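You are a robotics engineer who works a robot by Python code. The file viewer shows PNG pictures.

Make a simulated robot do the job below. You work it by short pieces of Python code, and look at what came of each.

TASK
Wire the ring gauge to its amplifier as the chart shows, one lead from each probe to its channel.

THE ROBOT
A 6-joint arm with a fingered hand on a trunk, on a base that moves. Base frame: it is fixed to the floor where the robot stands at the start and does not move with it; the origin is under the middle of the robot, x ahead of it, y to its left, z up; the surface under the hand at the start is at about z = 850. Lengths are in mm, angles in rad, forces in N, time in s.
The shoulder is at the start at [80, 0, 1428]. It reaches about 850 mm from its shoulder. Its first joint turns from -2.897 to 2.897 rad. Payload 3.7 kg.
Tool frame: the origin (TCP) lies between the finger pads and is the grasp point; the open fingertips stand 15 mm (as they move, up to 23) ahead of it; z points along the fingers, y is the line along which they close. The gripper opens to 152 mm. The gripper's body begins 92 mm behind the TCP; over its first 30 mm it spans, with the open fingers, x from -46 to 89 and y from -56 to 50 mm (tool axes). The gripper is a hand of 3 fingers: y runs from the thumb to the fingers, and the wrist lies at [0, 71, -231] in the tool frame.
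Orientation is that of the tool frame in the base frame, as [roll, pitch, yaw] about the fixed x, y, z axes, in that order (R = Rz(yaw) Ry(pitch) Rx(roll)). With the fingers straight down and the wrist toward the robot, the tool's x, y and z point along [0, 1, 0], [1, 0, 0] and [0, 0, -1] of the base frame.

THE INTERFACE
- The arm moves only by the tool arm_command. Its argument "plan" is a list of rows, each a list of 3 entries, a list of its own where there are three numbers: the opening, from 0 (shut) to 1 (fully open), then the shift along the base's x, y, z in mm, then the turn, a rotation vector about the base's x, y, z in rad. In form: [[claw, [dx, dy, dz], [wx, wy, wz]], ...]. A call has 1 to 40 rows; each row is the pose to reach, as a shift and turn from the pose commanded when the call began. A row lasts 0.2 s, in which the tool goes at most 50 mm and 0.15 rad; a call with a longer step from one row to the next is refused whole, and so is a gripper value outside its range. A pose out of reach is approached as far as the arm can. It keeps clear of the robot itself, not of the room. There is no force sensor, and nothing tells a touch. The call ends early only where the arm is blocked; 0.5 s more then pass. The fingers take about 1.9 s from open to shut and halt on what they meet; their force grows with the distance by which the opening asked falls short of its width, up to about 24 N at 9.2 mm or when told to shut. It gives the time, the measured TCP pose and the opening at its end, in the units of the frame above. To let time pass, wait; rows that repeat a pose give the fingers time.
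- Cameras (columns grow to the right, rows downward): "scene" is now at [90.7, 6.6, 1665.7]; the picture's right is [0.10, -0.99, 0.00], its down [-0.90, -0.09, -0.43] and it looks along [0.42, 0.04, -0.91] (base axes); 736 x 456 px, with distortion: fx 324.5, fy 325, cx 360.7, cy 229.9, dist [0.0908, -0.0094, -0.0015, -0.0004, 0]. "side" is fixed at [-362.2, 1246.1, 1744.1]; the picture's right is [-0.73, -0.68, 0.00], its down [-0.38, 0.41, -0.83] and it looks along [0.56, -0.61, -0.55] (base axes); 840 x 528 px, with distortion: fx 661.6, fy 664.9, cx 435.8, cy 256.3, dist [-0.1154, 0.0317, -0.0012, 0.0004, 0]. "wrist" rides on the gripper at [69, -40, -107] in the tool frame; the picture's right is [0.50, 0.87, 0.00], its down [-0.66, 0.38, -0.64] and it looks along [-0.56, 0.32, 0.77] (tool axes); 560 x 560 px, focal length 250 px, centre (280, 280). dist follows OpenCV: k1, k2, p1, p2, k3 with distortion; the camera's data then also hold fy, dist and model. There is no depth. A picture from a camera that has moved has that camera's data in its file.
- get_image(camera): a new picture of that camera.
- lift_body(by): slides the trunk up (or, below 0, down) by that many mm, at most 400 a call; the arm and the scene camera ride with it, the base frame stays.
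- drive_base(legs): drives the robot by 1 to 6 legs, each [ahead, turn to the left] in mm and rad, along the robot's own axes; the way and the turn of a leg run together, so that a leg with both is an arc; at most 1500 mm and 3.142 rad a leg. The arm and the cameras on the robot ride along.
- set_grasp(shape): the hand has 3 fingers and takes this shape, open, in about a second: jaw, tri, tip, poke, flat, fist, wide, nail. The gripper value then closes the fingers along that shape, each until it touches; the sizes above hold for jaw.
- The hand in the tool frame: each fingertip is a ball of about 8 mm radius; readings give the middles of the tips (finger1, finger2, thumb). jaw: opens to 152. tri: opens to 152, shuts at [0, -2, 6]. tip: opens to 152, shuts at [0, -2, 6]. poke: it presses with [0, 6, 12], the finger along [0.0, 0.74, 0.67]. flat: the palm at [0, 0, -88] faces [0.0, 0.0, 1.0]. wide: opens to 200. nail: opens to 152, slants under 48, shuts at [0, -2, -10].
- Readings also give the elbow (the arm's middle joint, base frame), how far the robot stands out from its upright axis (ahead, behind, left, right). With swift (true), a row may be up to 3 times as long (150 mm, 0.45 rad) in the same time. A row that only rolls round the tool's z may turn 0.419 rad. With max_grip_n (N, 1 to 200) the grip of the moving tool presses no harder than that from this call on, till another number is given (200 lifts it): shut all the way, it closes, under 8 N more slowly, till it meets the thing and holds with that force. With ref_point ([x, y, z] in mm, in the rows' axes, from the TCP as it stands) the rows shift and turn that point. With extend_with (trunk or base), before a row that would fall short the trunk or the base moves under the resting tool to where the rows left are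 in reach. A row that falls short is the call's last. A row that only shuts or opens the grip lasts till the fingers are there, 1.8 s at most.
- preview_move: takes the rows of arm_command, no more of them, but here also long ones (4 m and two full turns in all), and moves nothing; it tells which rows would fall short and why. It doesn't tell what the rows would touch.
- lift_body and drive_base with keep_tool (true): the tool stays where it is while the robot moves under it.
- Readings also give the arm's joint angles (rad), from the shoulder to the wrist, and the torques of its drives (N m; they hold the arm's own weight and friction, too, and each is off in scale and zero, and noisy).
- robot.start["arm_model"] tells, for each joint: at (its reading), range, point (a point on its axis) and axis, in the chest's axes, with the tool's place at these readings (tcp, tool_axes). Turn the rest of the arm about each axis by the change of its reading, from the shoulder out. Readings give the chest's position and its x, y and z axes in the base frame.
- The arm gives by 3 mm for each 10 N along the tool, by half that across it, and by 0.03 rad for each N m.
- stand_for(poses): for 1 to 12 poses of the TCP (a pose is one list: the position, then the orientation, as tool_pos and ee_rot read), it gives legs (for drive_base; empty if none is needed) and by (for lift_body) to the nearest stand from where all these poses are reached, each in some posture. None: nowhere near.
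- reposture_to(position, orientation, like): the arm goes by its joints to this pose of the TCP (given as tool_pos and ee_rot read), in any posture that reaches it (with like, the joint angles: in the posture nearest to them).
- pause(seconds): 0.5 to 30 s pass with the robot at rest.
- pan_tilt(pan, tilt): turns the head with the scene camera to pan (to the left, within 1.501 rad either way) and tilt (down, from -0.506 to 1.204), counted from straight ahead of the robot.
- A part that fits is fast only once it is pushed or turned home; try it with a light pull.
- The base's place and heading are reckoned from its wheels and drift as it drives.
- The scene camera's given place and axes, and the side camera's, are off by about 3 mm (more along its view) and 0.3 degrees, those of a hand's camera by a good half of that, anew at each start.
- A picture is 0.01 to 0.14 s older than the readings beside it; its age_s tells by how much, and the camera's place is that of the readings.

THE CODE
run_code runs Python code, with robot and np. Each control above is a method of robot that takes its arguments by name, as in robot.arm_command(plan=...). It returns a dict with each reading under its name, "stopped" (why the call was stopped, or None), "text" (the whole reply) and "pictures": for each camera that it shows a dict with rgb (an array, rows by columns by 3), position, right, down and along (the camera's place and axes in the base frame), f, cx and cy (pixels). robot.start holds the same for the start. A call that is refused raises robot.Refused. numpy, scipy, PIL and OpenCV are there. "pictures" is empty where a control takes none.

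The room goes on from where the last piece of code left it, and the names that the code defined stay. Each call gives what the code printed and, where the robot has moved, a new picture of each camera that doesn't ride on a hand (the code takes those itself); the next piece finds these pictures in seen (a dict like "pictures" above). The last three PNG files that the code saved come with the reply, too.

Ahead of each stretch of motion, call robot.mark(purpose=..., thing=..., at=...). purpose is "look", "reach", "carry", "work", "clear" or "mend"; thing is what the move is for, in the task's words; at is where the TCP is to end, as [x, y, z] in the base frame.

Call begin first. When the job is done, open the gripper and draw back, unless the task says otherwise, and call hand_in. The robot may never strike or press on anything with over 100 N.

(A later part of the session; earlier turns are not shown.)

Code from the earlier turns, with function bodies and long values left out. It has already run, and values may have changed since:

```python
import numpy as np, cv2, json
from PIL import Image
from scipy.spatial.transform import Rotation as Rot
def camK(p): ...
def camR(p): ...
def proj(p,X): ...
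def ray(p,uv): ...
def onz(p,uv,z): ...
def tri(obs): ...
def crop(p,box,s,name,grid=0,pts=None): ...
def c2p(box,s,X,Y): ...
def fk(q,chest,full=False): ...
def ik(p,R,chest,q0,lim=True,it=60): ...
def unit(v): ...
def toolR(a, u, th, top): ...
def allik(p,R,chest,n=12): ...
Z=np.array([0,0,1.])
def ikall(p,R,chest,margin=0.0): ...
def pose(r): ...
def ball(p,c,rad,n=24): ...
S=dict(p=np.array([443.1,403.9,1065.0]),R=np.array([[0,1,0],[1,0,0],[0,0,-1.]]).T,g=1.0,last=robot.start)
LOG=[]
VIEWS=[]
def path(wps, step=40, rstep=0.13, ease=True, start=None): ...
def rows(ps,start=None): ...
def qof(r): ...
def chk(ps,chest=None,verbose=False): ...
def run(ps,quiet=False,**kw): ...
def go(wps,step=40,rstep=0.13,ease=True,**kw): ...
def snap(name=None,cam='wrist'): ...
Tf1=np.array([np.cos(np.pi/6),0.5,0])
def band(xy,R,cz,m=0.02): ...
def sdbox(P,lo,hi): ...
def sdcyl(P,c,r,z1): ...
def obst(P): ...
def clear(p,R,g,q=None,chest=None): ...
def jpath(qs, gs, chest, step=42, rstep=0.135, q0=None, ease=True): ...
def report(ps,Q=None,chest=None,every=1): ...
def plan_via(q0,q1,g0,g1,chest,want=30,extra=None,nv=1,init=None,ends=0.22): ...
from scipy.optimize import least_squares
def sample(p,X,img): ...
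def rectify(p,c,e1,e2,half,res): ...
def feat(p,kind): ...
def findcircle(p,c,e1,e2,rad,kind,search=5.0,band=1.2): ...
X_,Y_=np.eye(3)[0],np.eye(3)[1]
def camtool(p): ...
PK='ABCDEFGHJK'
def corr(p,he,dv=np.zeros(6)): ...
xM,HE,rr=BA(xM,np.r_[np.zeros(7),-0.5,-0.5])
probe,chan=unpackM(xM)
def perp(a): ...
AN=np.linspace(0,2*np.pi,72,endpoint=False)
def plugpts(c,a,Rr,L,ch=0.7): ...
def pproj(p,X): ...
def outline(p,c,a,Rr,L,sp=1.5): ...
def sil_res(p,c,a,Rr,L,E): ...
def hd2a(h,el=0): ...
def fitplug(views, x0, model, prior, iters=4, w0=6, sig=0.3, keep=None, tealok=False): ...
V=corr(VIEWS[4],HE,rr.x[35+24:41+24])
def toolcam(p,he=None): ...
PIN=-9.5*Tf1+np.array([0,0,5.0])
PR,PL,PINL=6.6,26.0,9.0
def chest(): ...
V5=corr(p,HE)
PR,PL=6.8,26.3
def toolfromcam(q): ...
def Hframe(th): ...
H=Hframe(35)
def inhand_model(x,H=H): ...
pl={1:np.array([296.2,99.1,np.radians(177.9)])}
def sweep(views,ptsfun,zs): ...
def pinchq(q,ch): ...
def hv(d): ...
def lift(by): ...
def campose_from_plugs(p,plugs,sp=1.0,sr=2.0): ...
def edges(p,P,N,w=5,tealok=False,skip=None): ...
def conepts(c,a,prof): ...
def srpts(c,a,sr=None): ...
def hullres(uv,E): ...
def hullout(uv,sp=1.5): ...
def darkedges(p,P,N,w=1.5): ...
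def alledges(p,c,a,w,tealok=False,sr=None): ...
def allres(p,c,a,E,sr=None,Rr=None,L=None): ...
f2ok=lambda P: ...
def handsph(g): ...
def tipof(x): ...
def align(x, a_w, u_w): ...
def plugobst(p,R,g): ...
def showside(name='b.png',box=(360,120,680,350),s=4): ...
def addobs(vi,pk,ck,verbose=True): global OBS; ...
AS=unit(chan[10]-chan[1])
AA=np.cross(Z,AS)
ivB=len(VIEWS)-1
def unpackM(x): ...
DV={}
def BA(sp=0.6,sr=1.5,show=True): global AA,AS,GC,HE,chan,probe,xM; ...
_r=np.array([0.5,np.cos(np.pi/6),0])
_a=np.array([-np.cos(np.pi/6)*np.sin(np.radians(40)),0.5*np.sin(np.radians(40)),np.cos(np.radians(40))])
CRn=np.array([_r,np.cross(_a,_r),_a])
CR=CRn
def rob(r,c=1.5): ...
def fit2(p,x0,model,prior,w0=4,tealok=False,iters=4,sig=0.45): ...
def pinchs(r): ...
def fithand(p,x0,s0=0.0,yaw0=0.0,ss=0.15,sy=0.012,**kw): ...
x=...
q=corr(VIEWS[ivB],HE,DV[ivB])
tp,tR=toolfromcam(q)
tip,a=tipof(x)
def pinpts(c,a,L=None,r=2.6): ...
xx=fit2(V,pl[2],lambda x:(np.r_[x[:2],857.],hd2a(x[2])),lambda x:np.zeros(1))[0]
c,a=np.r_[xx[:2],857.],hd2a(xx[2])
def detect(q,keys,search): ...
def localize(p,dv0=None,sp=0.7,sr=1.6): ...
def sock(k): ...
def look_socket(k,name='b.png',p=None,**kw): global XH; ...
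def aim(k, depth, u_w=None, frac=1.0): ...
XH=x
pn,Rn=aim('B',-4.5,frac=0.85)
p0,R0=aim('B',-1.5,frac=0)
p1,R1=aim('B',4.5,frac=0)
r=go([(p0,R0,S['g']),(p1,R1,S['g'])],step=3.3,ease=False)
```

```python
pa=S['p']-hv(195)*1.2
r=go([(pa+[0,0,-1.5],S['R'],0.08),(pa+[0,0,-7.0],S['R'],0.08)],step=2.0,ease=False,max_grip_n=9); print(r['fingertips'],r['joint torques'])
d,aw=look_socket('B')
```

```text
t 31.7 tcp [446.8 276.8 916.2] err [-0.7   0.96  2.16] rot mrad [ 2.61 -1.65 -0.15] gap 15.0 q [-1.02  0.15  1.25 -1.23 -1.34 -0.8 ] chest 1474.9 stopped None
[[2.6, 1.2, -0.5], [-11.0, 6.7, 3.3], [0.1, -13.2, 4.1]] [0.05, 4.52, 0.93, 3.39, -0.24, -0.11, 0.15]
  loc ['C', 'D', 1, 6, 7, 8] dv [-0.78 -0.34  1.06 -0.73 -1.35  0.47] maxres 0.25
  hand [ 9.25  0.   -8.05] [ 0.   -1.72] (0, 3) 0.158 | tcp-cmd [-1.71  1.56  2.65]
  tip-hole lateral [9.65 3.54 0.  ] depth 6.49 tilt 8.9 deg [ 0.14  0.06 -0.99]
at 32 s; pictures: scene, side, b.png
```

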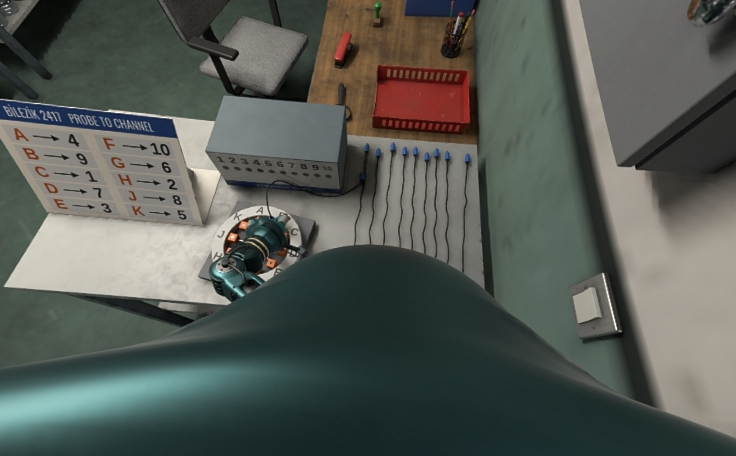

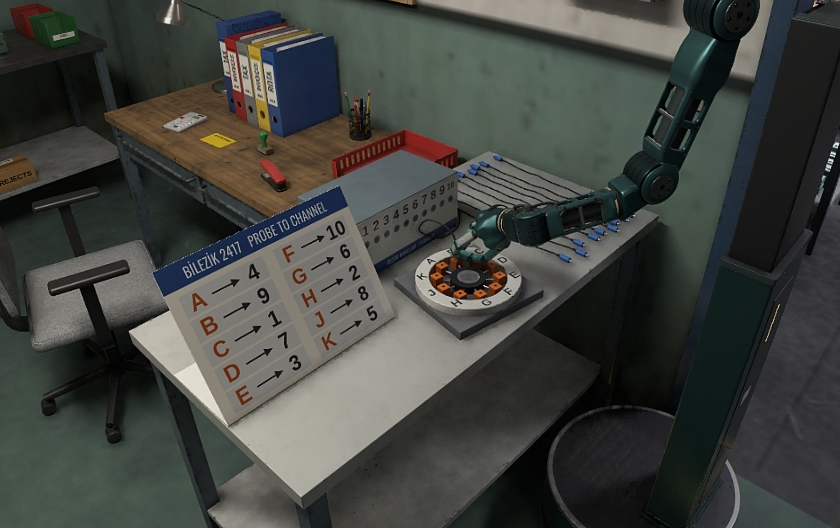

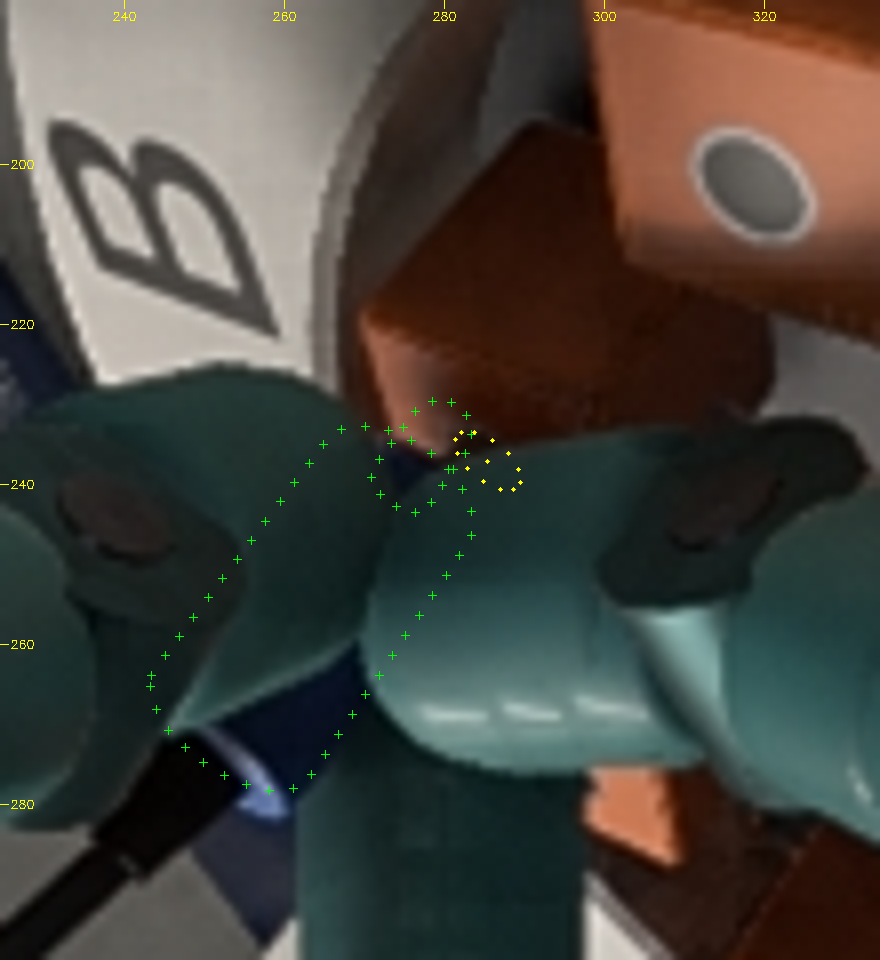

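```python
def insock_model(k):
    c,ax=sock(k); e1,e2=(X_,Y_) if isinstance(k,str) else (AS,Z)
    def m(x):
        a=unit(ax+x[1]*e1+x[2]*e2); return c+x[3]*e1+x[4]*e2+a*(x[0]-PINL-PL/2),a
    return m
def fitsock(q,k,x0=(5,0,0,0,0),st=0.1,tealok=False,name='b.png',box=None,w0=4):
    m=insock_model(k); x,E,info=fit2(q,np.array(x0,float),m,lambda x:np.r_[(x[0]-6)/5,x[1:3]/st,x[3:5]/0.25],tealok=tealok,w0=w0)
    print('  in socket',k,'depth %.2f'%x[0],'tilt deg',np.degrees(x[1:3]),'off',x[3:],info)
    c,a=m(x); u=pproj(q,c)[0].astype(int); box=box or (u[0]-55,u[1]-55,u[0]+55,u[1]+55)
    if name:
        im=crop(q,box,8,name,20,np.vstack([outline(q,c,a,PR,PL,3)[0],hullout(pproj(q,srpts(c,a)),3)[0]]))
        for u,v in np.vstack(E): cv2.circle(im,(int((u-box[0]+0.5)*8),int((v-box[1]+0.5)*8)),1,(255,0,0),-1)
        Image.fromarray(im).save(name)
    return x
p=VIEWS[-2]; q=corr(p,HE,p['dv']); fitsock(q,'B',(3,0,0,0,0),tealok=f2ok,name='a.png')
p=VIEWS[-1]; q=corr(p,HE,p['dv']); fitsock(q,'B',(4.5,-0.08,0,0,0),tealok=f2ok)
for r in LOG[-5:]: print(r['joint torques'])
sd=showside('c.png',(430,200,510,290),11)
tp,tR=toolfromcam(q); print([tp+tR@np.array(t)-probe['B'] for t in S['last']['fingertips']])
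```

```text
in socket B depth 3.08 tilt deg [-1.74 -1.27] off [0.24 0.11] {'n': (40, 35), 'mad': 0.221, 'sd': array([0.35, 0.02, 0.02, 0.19, 0.19])}
  in socket B depth 5.27 tilt deg [-12.49  -7.76] off [ 0.06 -0.01] {'n': (3, 26), 'mad': 0.164, 'sd': array([0.38, 0.05, 0.05, 0.24, 0.25])}
[-1.08, 7.61, 0.53, 6.02, -0.27, 0.04, 0.24]
[-0.06, 6.07, 0.83, 6.52, -0.95, -0.05, 0.32]
[-0.25, 6.33, 0.81, 6.66, -0.94, -0.08, 0.39]
[-0.5, 5.91, 1.25, 5.23, -0.56, -0.08, 0.26]
[0.05, 4.52, 0.93, 3.39, -0.24, -0.11, 0.15]
[array([-14.69,  -3.73,  19.36]), array([-8.77,  9.79, 22.79]), array([ -2.07, -11.99,  22.05])]
at 32 s; pictures: a.png, b.png, c.png
```

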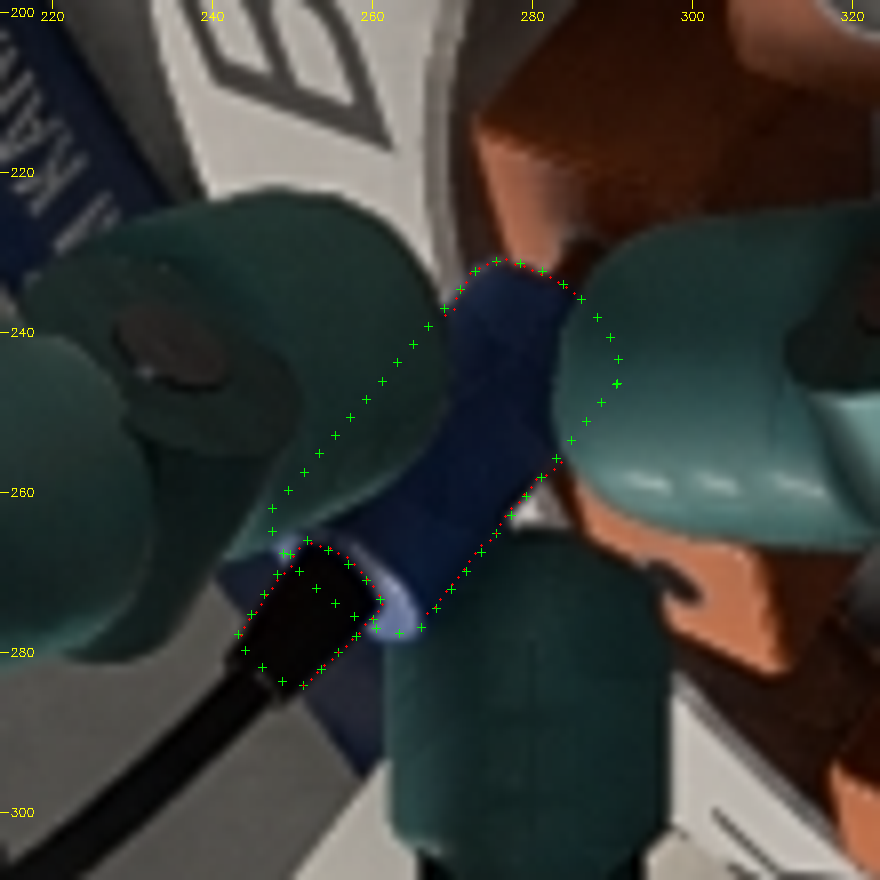

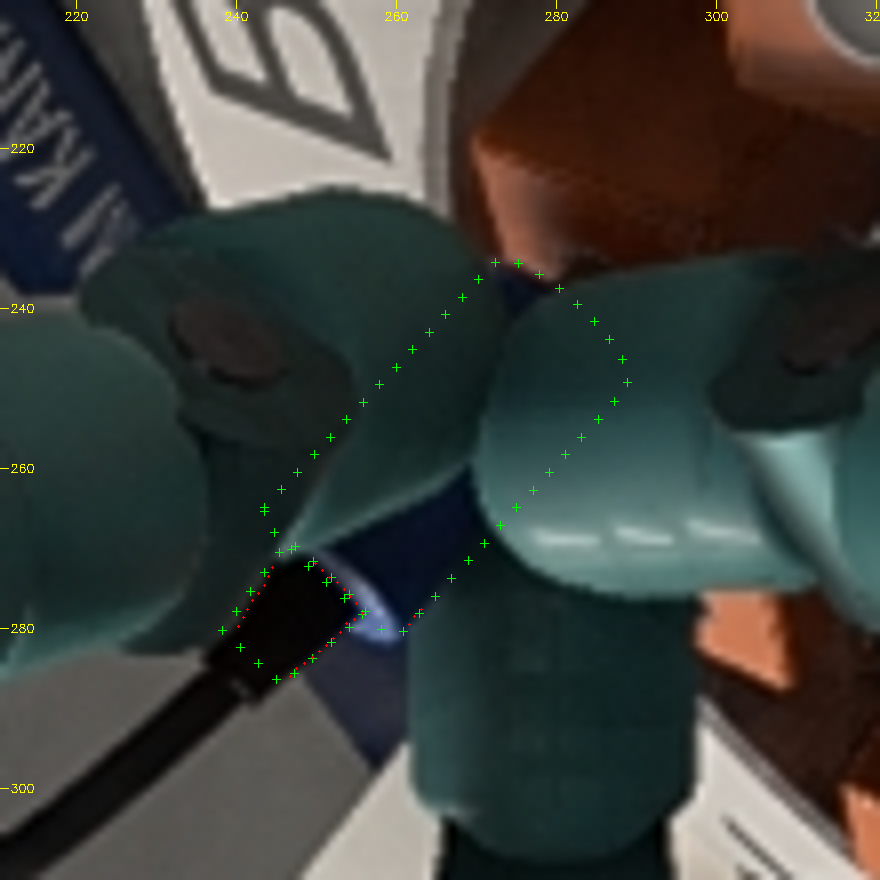

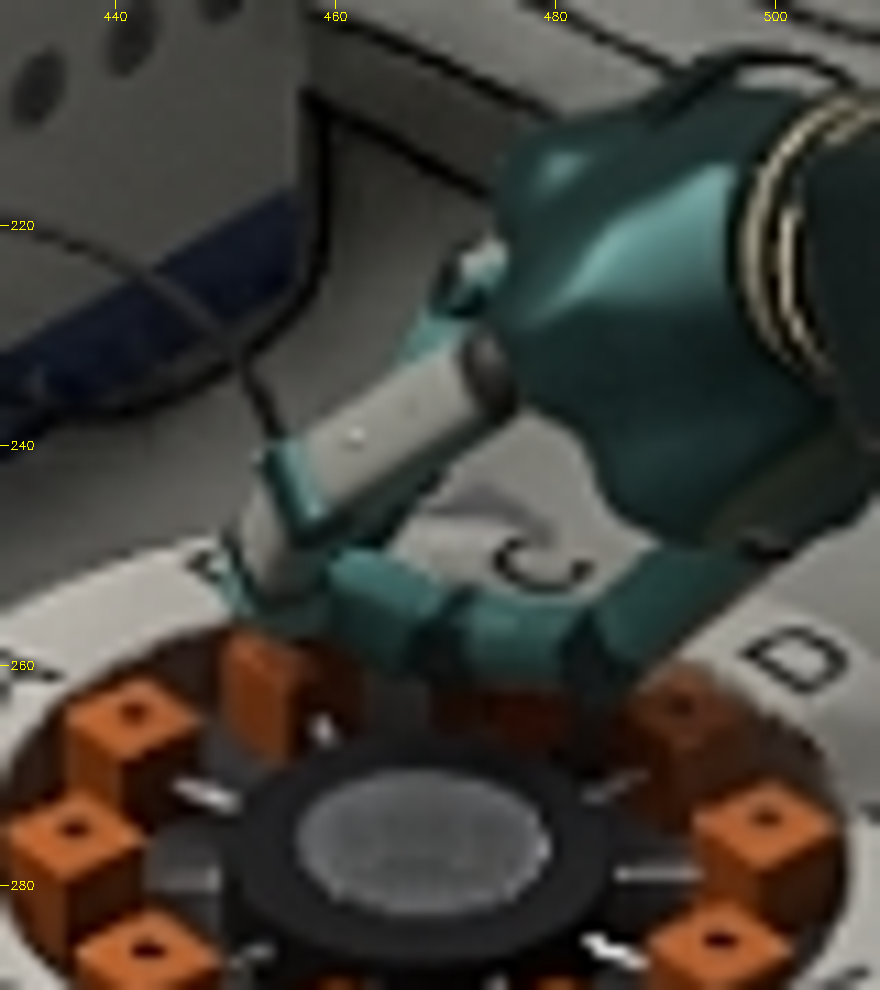

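```python
robot.mark(purpose='mend',thing='plug of lead 1 in probe B',at=[458,280,925])
r=run([(S['p']+[0,0,3.0],S['R'],0.16),(S['p']+[0,0,4.5]-hv(195)*3,S['R'],0.17)]); print(r['fingertips'],r['joint torques'])
p=snap(); q=localize(p); x=fitsock(q,'B',(5,0,0,0,0),tealok=f2ok); tp,tR=toolfromcam(q); print([tp+tR@np.array(t)-probe['B'] for t in S['last']['fingertips']],tp-S['p'])
```

```text
t 32.7 tcp [449.2 276.6 917.9] err [-1.2  -0.02 -0.64] rot mrad [-0.35  2.69 -0.99] gap 22.4 q [-1.01  0.15  1.26 -1.22 -1.34 -0.81] chest 1474.9 stopped None
[[5.9, 4.2, 1.4], [-14.5, 8.2, 3.9], [0.2, -16.9, 4.5]] [0.36, 7.03, 1.03, 5.32, -1.14, -0.04, 0.46]
  loc ['C', 'D', 1, 3, 7, 8] dv [-1.31  0.25  0.61 -0.49 -0.82  0.55] maxres 0.24
  in socket B depth 4.08 tilt deg [-9.4  -3.14] off [ 0.14 -0.12] {'n': (46, 34), 'mad': 0.218, 'sd': array([0.25, 0.02, 0.02, 0.19, 0.18])}
[array([-12.96,  -3.53,  16.54]), array([-3.57, 13.  , 25.33]), array([  4.22, -15.02,  24.32])] [-0.68  0.52 -0.38]
at 33 s; pictures: scene, side, b.png
```

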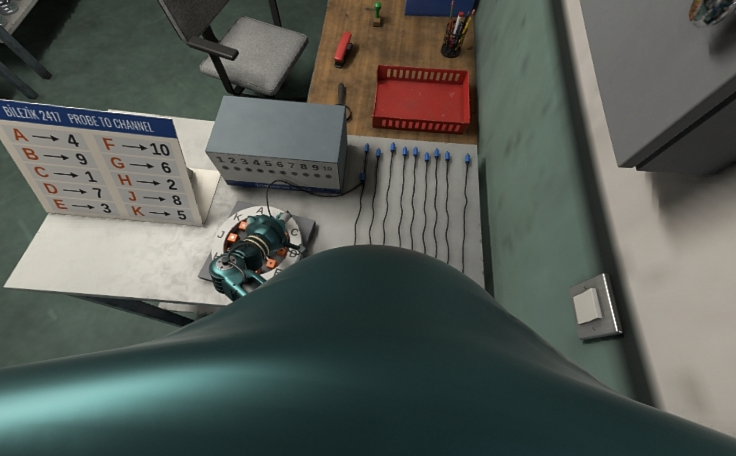

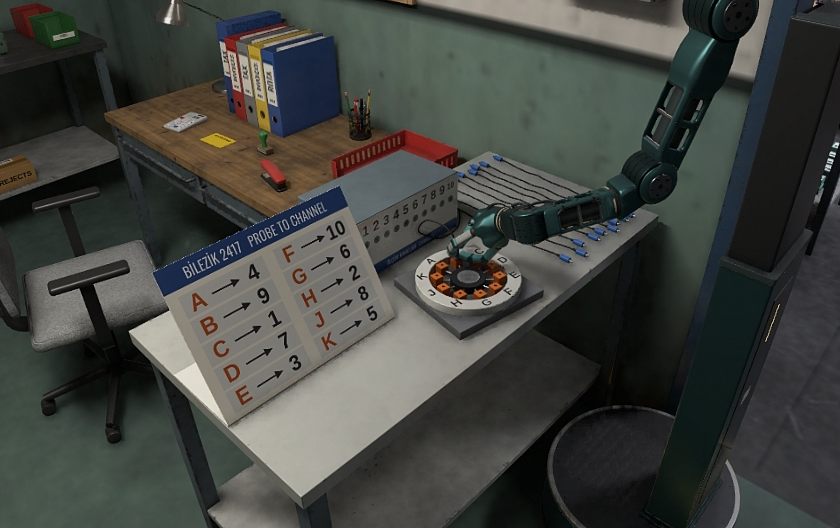

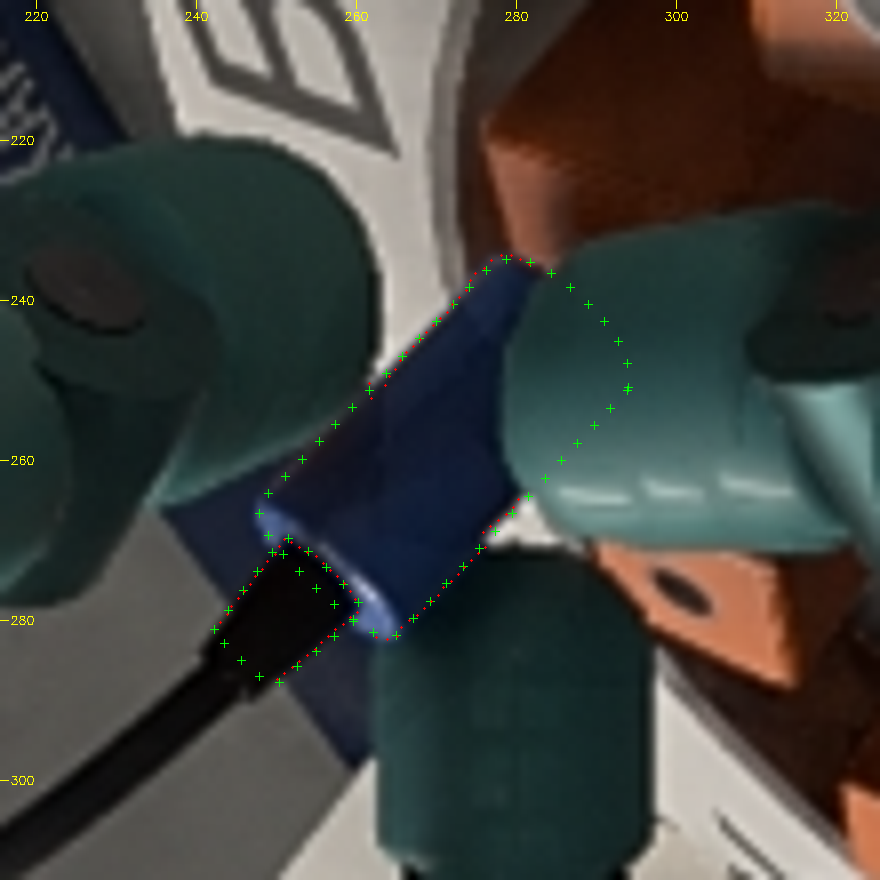

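```python
def wait(t=0.5):
    r=robot.pause(seconds=t); S['last']=r; LOG.append(r); print('wait',r['clock'],r['fingertips'],r['finger_gap'],r['joint torques']); return r
wait(0.7)
p=snap(); q=localize(p); x=fitsock(q,'B',(4,-0.1,0,0,0),tealok=f2ok); tp,tR=toolfromcam(q); print([tp+tR@np.array(t)-probe['B'] for t in S['last']['fingertips']],tp-S['p'])
```

```text
wait 33.7 [[15.6, 9.0, 4.2], [-17.5, 10.0, 5.3], [-0.7, -19.5, 6.3]] 26.1 [0.33, 4.85, 1.36, 4.17, -0.46, -0.39, 0.13]
  loc ['C', 'D', 3, 7, 8] dv [-0.33  0.07  0.01  0.62 -0.2   0.03] maxres 0.11
  in socket B depth 4.48 tilt deg [-11.13  -5.74] off [0.13 0.02] {'n': (75, 32), 'mad': 0.195, 'sd': array([0.23, 0.02, 0.02, 0.18, 0.17])}
[array([-18.52,  -4.43,   8.16]), array([-1.96, 17.73, 26.4 ]), array([  7.59, -14.84,  25.24])] [-0.42  1.73  0.53]
at 34 s; pictures: scene, side, b.png
```

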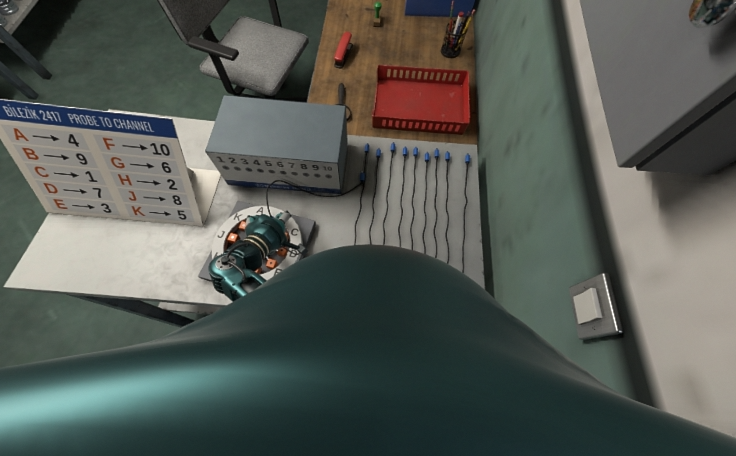

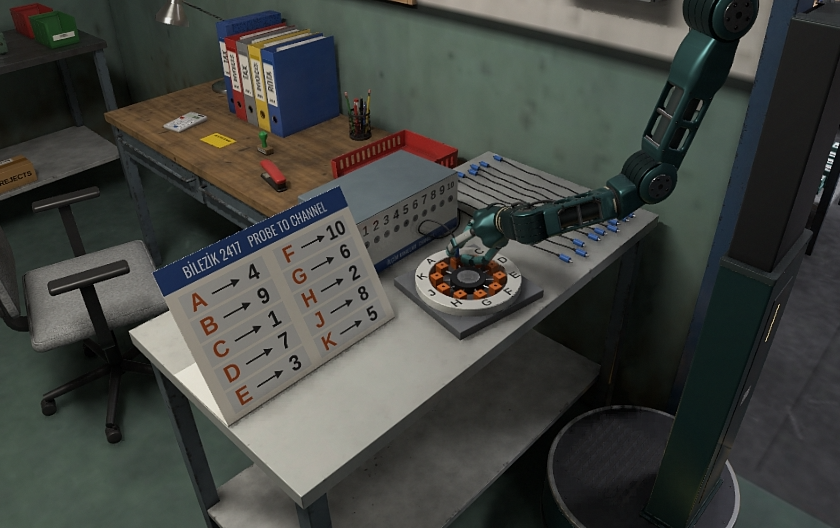

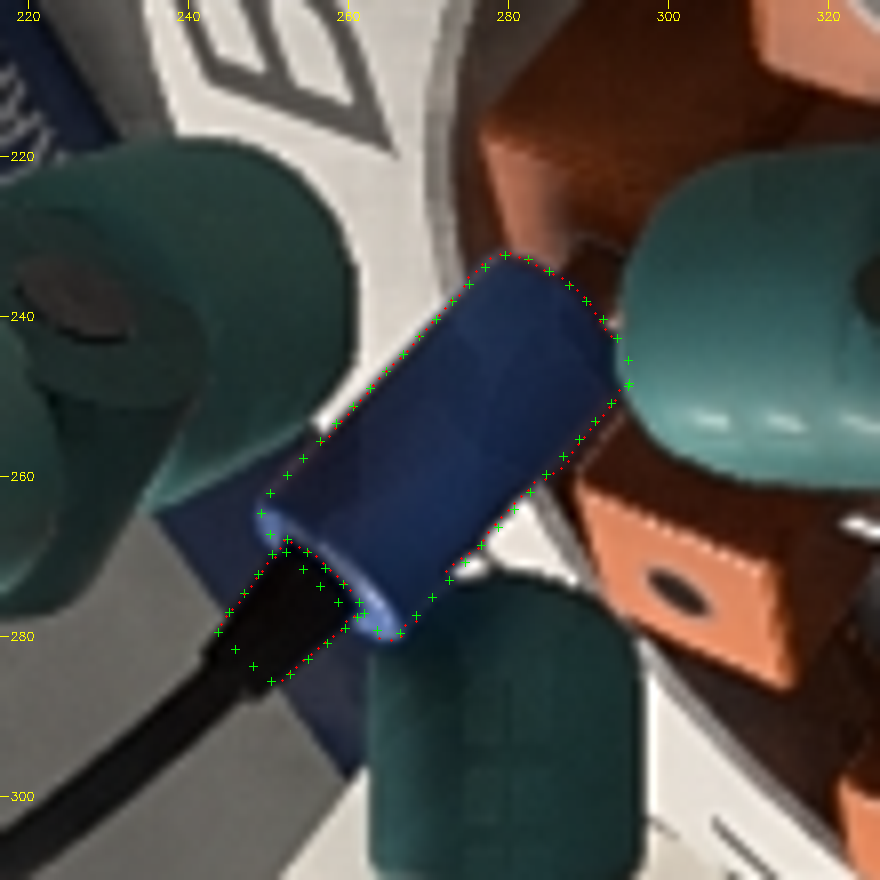

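```python
def arc(pt_tool0,pw0,R0,pt_tool1,pw1,R1,g0,g1,n):
    rv=Rot.from_matrix(R1@R0.T).as_rotvec(); out=[]
    for f in np.linspace(0,1,n+1)[1:]:
        R=Rot.from_rotvec(f*rv).as_matrix()@R0; out.append((pw0+f*(pw1-pw0)-R@(pt_tool0+f*(pt_tool1-pt_tool0)),R,g0+f*(g1-g0)))
    return out
off=tp-S['p']; off=np.array([-0.8,1.0,0.0])
Rc=toolR(-Z,hv(195),0,'f1'); pc=probe['B']+[3.5,1.8,22]-Rc@[0,0,5.8]-off
PL_=-10.3*Tf1+[0,0,5.8]
ps=arc(PL_,S['p']+S['R']@PL_,S['R'],PL_,pc+Rc@PL_,Rc,0.17,0.17,6)
print(chk(ps)); 
for p_,R_,g_ in ps: print([(p_+off+R_@(20.9*np.array([np.cos(np.radians(an)),np.sin(np.radians(an)),0])+[0,0,5.8])-probe['B']).round(1) for an in (30,150,270)])
r=run(ps); print(r['fingertips'],r['joint torques'])
p=snap('a.png'); q=localize(p); x=fitsock(q,'B',x); tp,tR=toolfromcam(q); print([tp+tR@np.array(t)-probe['B'] for t in S['last']['fingertips']],tp-S['p'])
```

```text
([], array([-0.79,  0.56,  0.95, -0.7 , -1.52, -1.53]))
[array([-20.4,  -5.4,   6.9]), array([-0.2, 18.5, 25.1]), array([  9.2, -16.5,  24.7])]
[array([-20.5,  -5.3,   9.6]), array([ 1.7, 19.2, 24.4]), array([ 11. , -15.8,  24.1])]
[array([-20.2,  -5. ,  12.5]), array([ 3.5, 19.9, 23.8]), array([ 12.8, -15.1,  23.6])]
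[array([-19.4,  -4.7,  15.6]), array([ 5.3, 20.6, 23.2]), array([ 14.6, -14.4,  23.1])]
[array([-18.3,  -4.2,  18.8]), array([ 7.1, 21.3, 22.6]), array([ 16.5, -13.7,  22.5])]
[array([-16.7,  -3.6,  22. ]), array([ 8.9, 22. , 22. ]), array([ 18.3, -13. ,  22. ])]
t 35.4 tcp [462.9 280.9 924.6] err [ 0.42 -0.16  1.03] rot mrad [ 1.84  3.25 -1.81] gap 27.4 q [-0.78  0.56  0.96 -0.7  -1.53 -1.54] chest 1474.5 stopped None
[[18.8, 11.4, 5.6], [-17.5, 10.0, 5.3], [0.2, -20.9, 5.7]] [-0.05, 10.55, 1.73, 5.3, -0.62, -0.09, 0.23]
  loc ['C', 'D', 'E', 'F', 6] dv [ 0.14  0.44  0.4   0.54 -0.96  0.04] maxres 0.11
  in socket B depth 4.76 tilt deg [-7.22 -3.04] off [0.18 0.05] {'n': (74, 32), 'mad': 0.199, 'sd': array([0.43, 0.  , 0.01, 0.12, 0.2 ])}
[array([-16.84,  -3.45,  22.38]), array([ 9.87, 21.18, 22.66]), array([ 19.14, -13.2 ,  22.17])] [0.24 0.93 0.13]
at 35 s; pictures: scene, side, a.png, b.png
```

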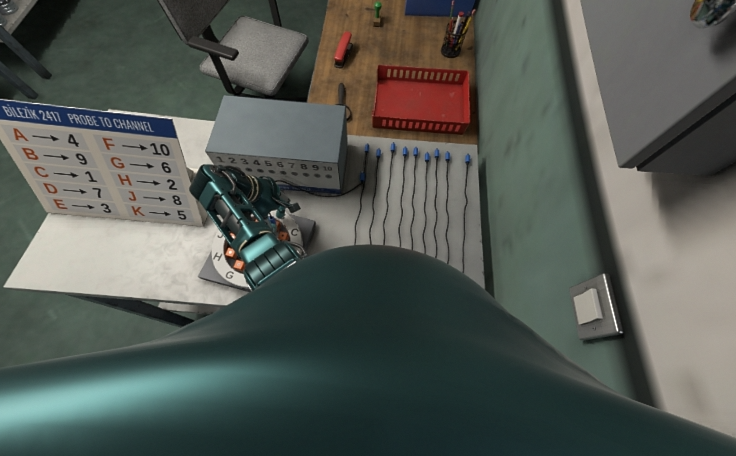

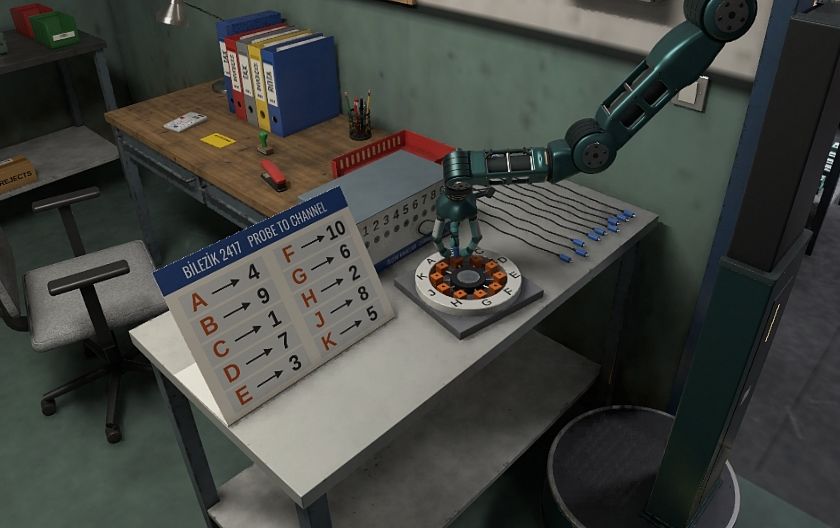

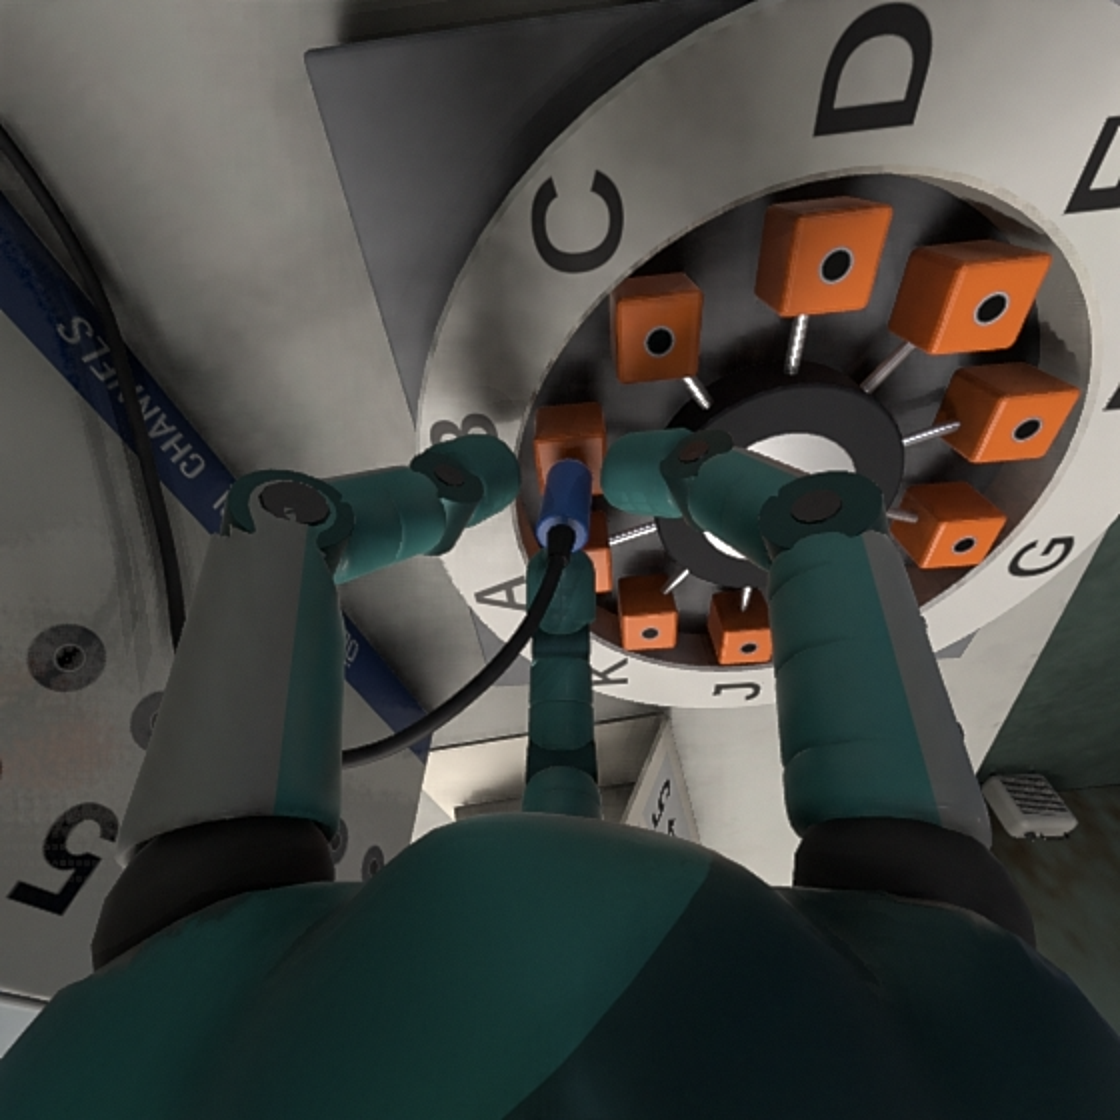

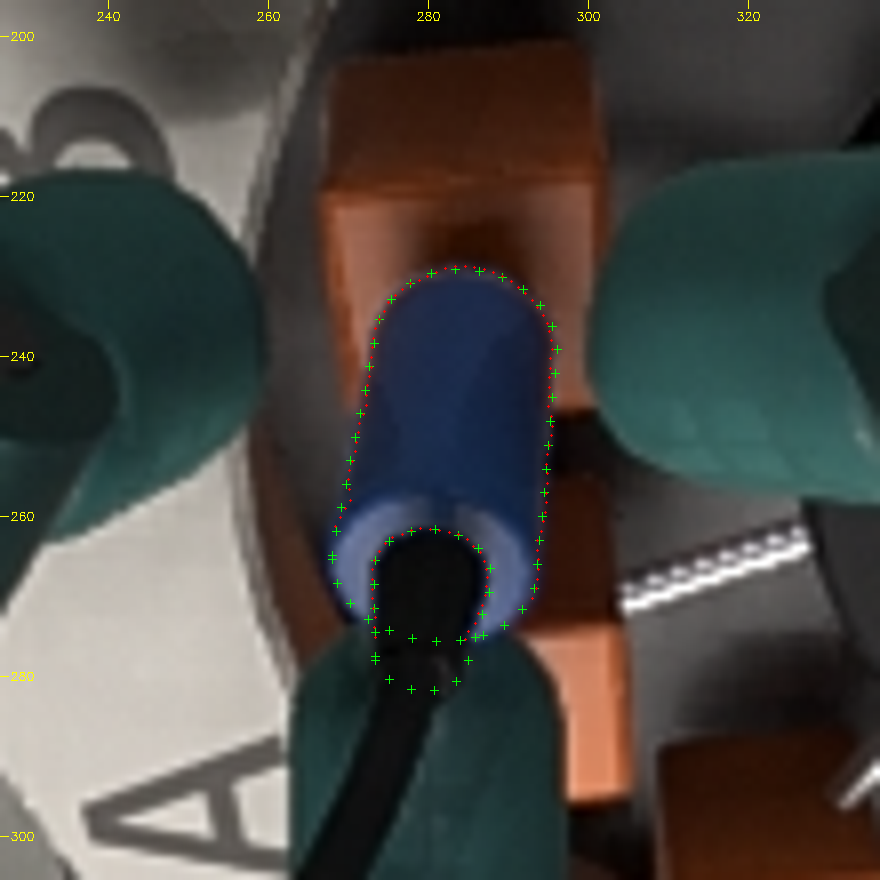

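```python
robot.mark(purpose='work',thing='plug of lead 1 into probe B',at=[458,280,917])
cen=tp+tR@[0,0,5.8]-probe['B']; pc=S['p']-[cen[0],cen[1],0]
r=run([(pc,Rc,0.125),(pc,Rc,0.04)],max_grip_n=15); print(r['fingertips'],r['joint torques'])
p=snap(); q=localize(p); x=fitsock(q,'B',(4.5,0,0,0,0),name='a.png'); tp,tR=toolfromcam(q); print(tp-S['p'])
r=go([(pc+[0,0,-5.5],Rc,0.04)],step=2,ease=False); print(r['fingertips'],r['joint torques'])
p=snap(); q=localize(p); x=fitsock(q,'B',(8,0,0,0,0)); tp,tR=toolfromcam(q); print(tp-S['p'])
```

```text
t 37.3 tcp [457.6 279.4 922.6] err [-0.35  0.08 -0.97] rot mrad [ 2.54  1.12 -1.8 ] gap 14.6 q [-0.79  0.54  0.99 -0.7  -1.54 -1.54] chest 1474.0 stopped None
[[8.0, 5.8, 3.9], [-12.3, 7.3, 5.3], [-0.1, -14.6, 5.0]] [-0.1, 10.74, 0.5, 5.09, -0.86, -0.1, 0.24]
  loc ['C', 'D', 'E', 'F', 6] dv [-0.55  0.71  0.29  0.68  1.87 -0.6 ] maxres 0.10
  in socket B depth 5.04 tilt deg [-6.59 -2.6 ] off [-0.01  0.09] {'n': (15, 29), 'mad': 0.106, 'sd': array([0.49, 0.01, 0.01, 0.21, 0.24])}
[-0.29  1.15 -0.41]
t 38.3 tcp [458.  278.9 920.9] err [ 0.05 -0.42  2.83] rot mrad [ 3.11 -3.96 -2.81] gap 15.6 q [-0.79  0.54  0.98 -0.7  -1.53 -1.53] chest 1474.6 stopped None
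[[8.0, 5.8, 3.9], [-12.0, 7.2, 3.6], [-0.1, -14.6, 5.0]] [-0.23, 8.37, 0.86, 3.58, -0.32, 0.01, 0.35]
  loc ['C', 'D', 'E', 'F', 6] dv [ 1.23  0.06 -0.65 -0.14 -0.18 -0.39] maxres 0.13
  in socket B depth 5.31 tilt deg [-7.64 -2.72] off [-0.05  0.11] {'n': (12, 29), 'mad': 0.114, 'sd': array([0.49, 0.01, 0.01, 0.22, 0.24])}
[0.09 1.13 3.64]
at 38 s; pictures: scene, side, a.png, b.png
```

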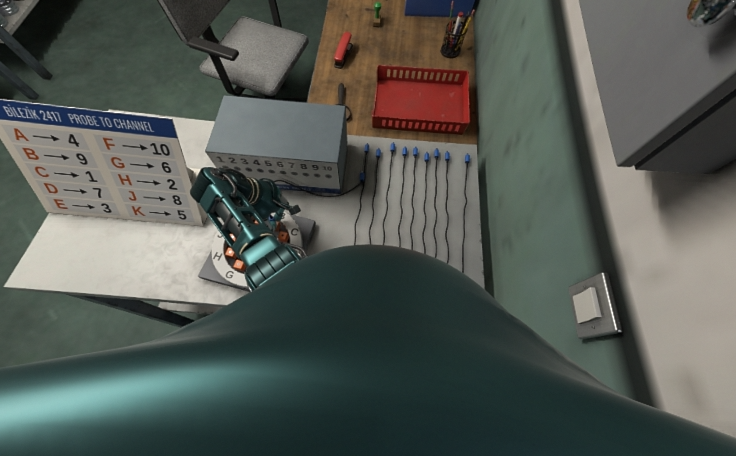

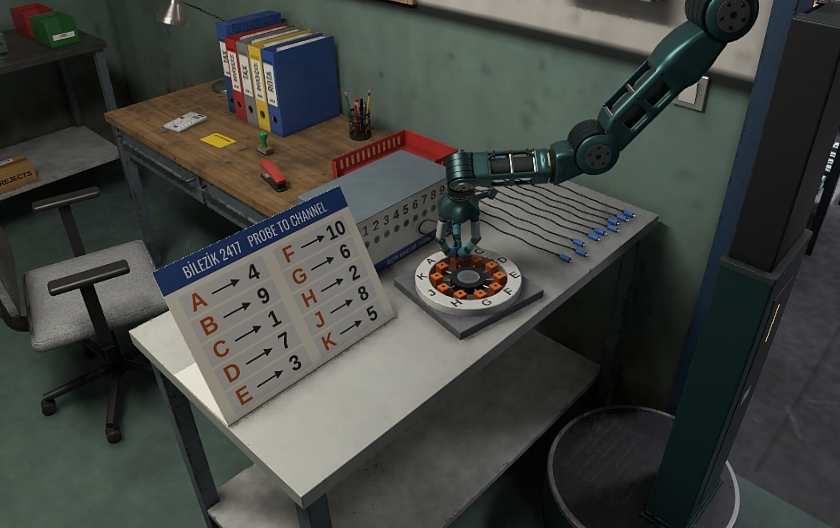

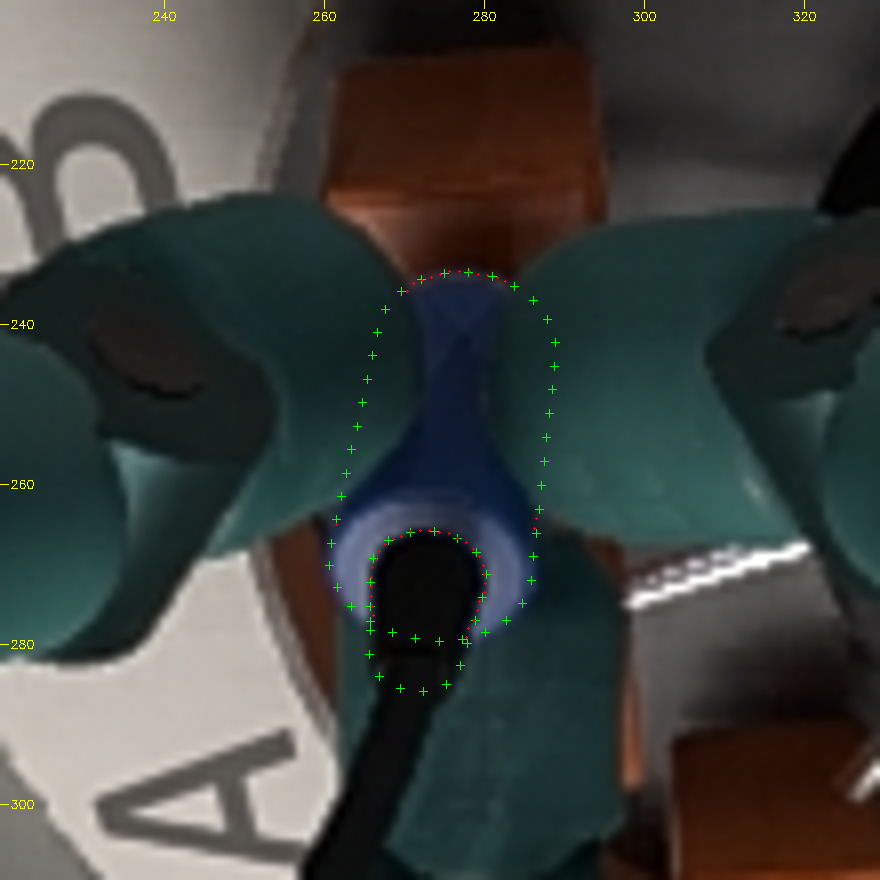

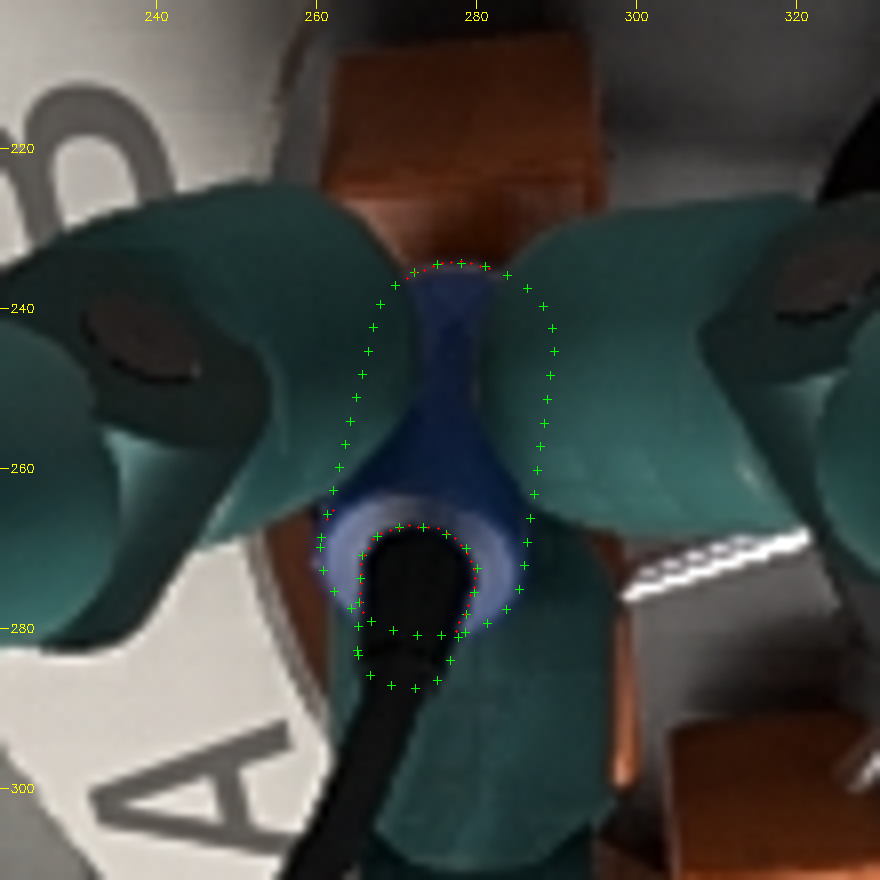

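```python
r=go([(S['p']+[-3.0,-1.1,0],Rc,0.04)],step=1.7,ease=False); print(r['fingertips'],r['joint torques'])
p=snap(); q=localize(p); x=fitsock(q,'B',(6,0,0,0,0)); tp,tR=toolfromcam(q); print(tp-S['p'])
```

```text
t 39.2 tcp [456.3 278.2 921.3] err [ 1.35 -0.02  3.23] rot mrad [ 5.23 -6.08 -2.81] gap 15.2 q [-0.79  0.53  1.   -0.7  -1.54 -1.53] chest 1475.6 stopped None
[[8.0, 5.8, 3.9], [-12.0, 7.2, 3.6], [-0.1, -14.6, 5.0]] [-0.78, 7.42, 0.9, 3.53, -0.2, -0.35, 0.1]
  loc ['C', 'D', 'E', 'F', 6] dv [ 0.2   0.57  0.82  0.95  0.82 -0.25] maxres 0.13
  in socket B depth 5.67 tilt deg [-3.17 -0.52] off [0.07 0.01] {'n': (12, 31), 'mad': 0.119, 'sd': array([0.51, 0.01, 0.01, 0.23, 0.24])}
[1.32 1.33 3.51]
at 39 s; pictures: scene, side, b.png
```

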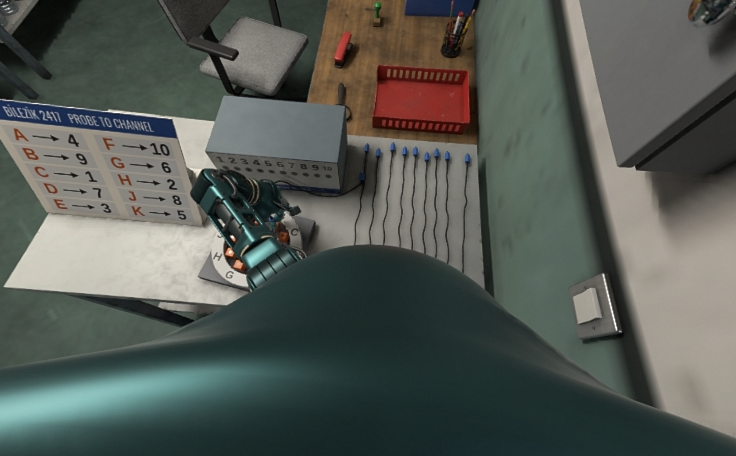

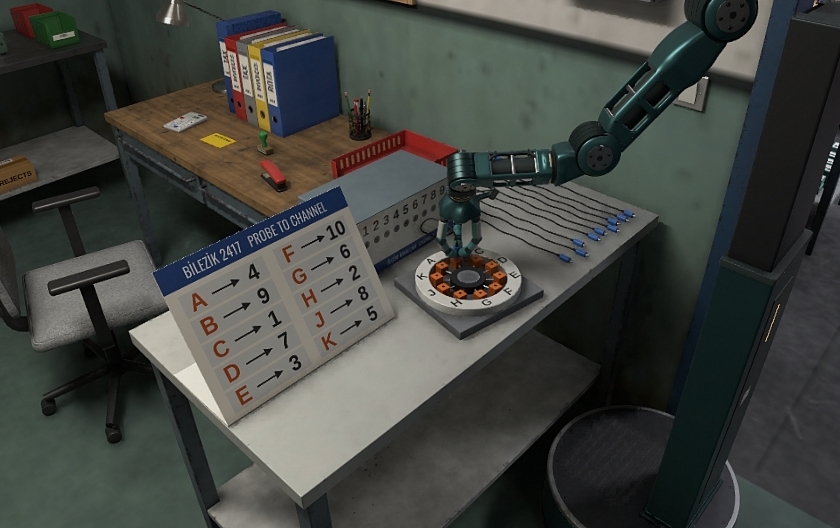

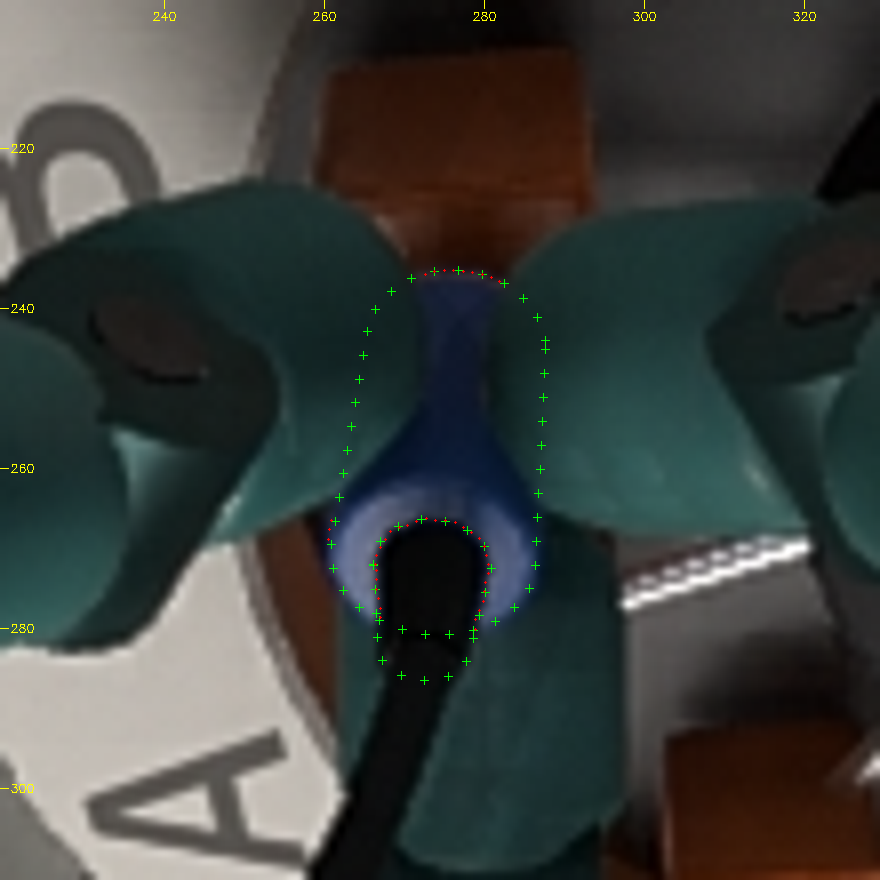

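```python
r=go([(S['p']+[-1.0,-0.2,-5],Rc,0.04)],step=1.8,ease=False); print(r['fingertips'],r['joint torques'])
p=snap(); q=localize(p); x=fitsock(q,'B',(8,0,0,0,0)); tp,tR=toolfromcam(q); print(tp-S['p'])
```

```text
t 40.3 tcp [455.5 278.7 917.5] err [1.55 0.68 4.43] rot mrad [ 5.23 -8.91 -2.82] gap 15.3 q [-0.79  0.53  0.98 -0.7  -1.52 -1.52] chest 1475.6 stopped None
[[8.0, 5.8, 3.9], [-12.0, 7.2, 3.6], [-0.1, -14.6, 5.0]] [-0.71, 6.56, 1.33, 2.34, 0.42, -0.24, 0.07]
  loc ['C', 'D', 'E', 'F', 5] dv [ 0.09 -0.25 -0.24 -0.31  0.26  2.18] maxres 0.15
  in socket B depth 9.33 tilt deg [-1.23 -0.17] off [-0.01  0.09] {'n': (11, 31), 'mad': 0.129, 'sd': array([0.48, 0.01, 0.01, 0.22, 0.24])}
[1.6  1.78 4.08]
at 40 s; pictures: scene, side, b.png
```

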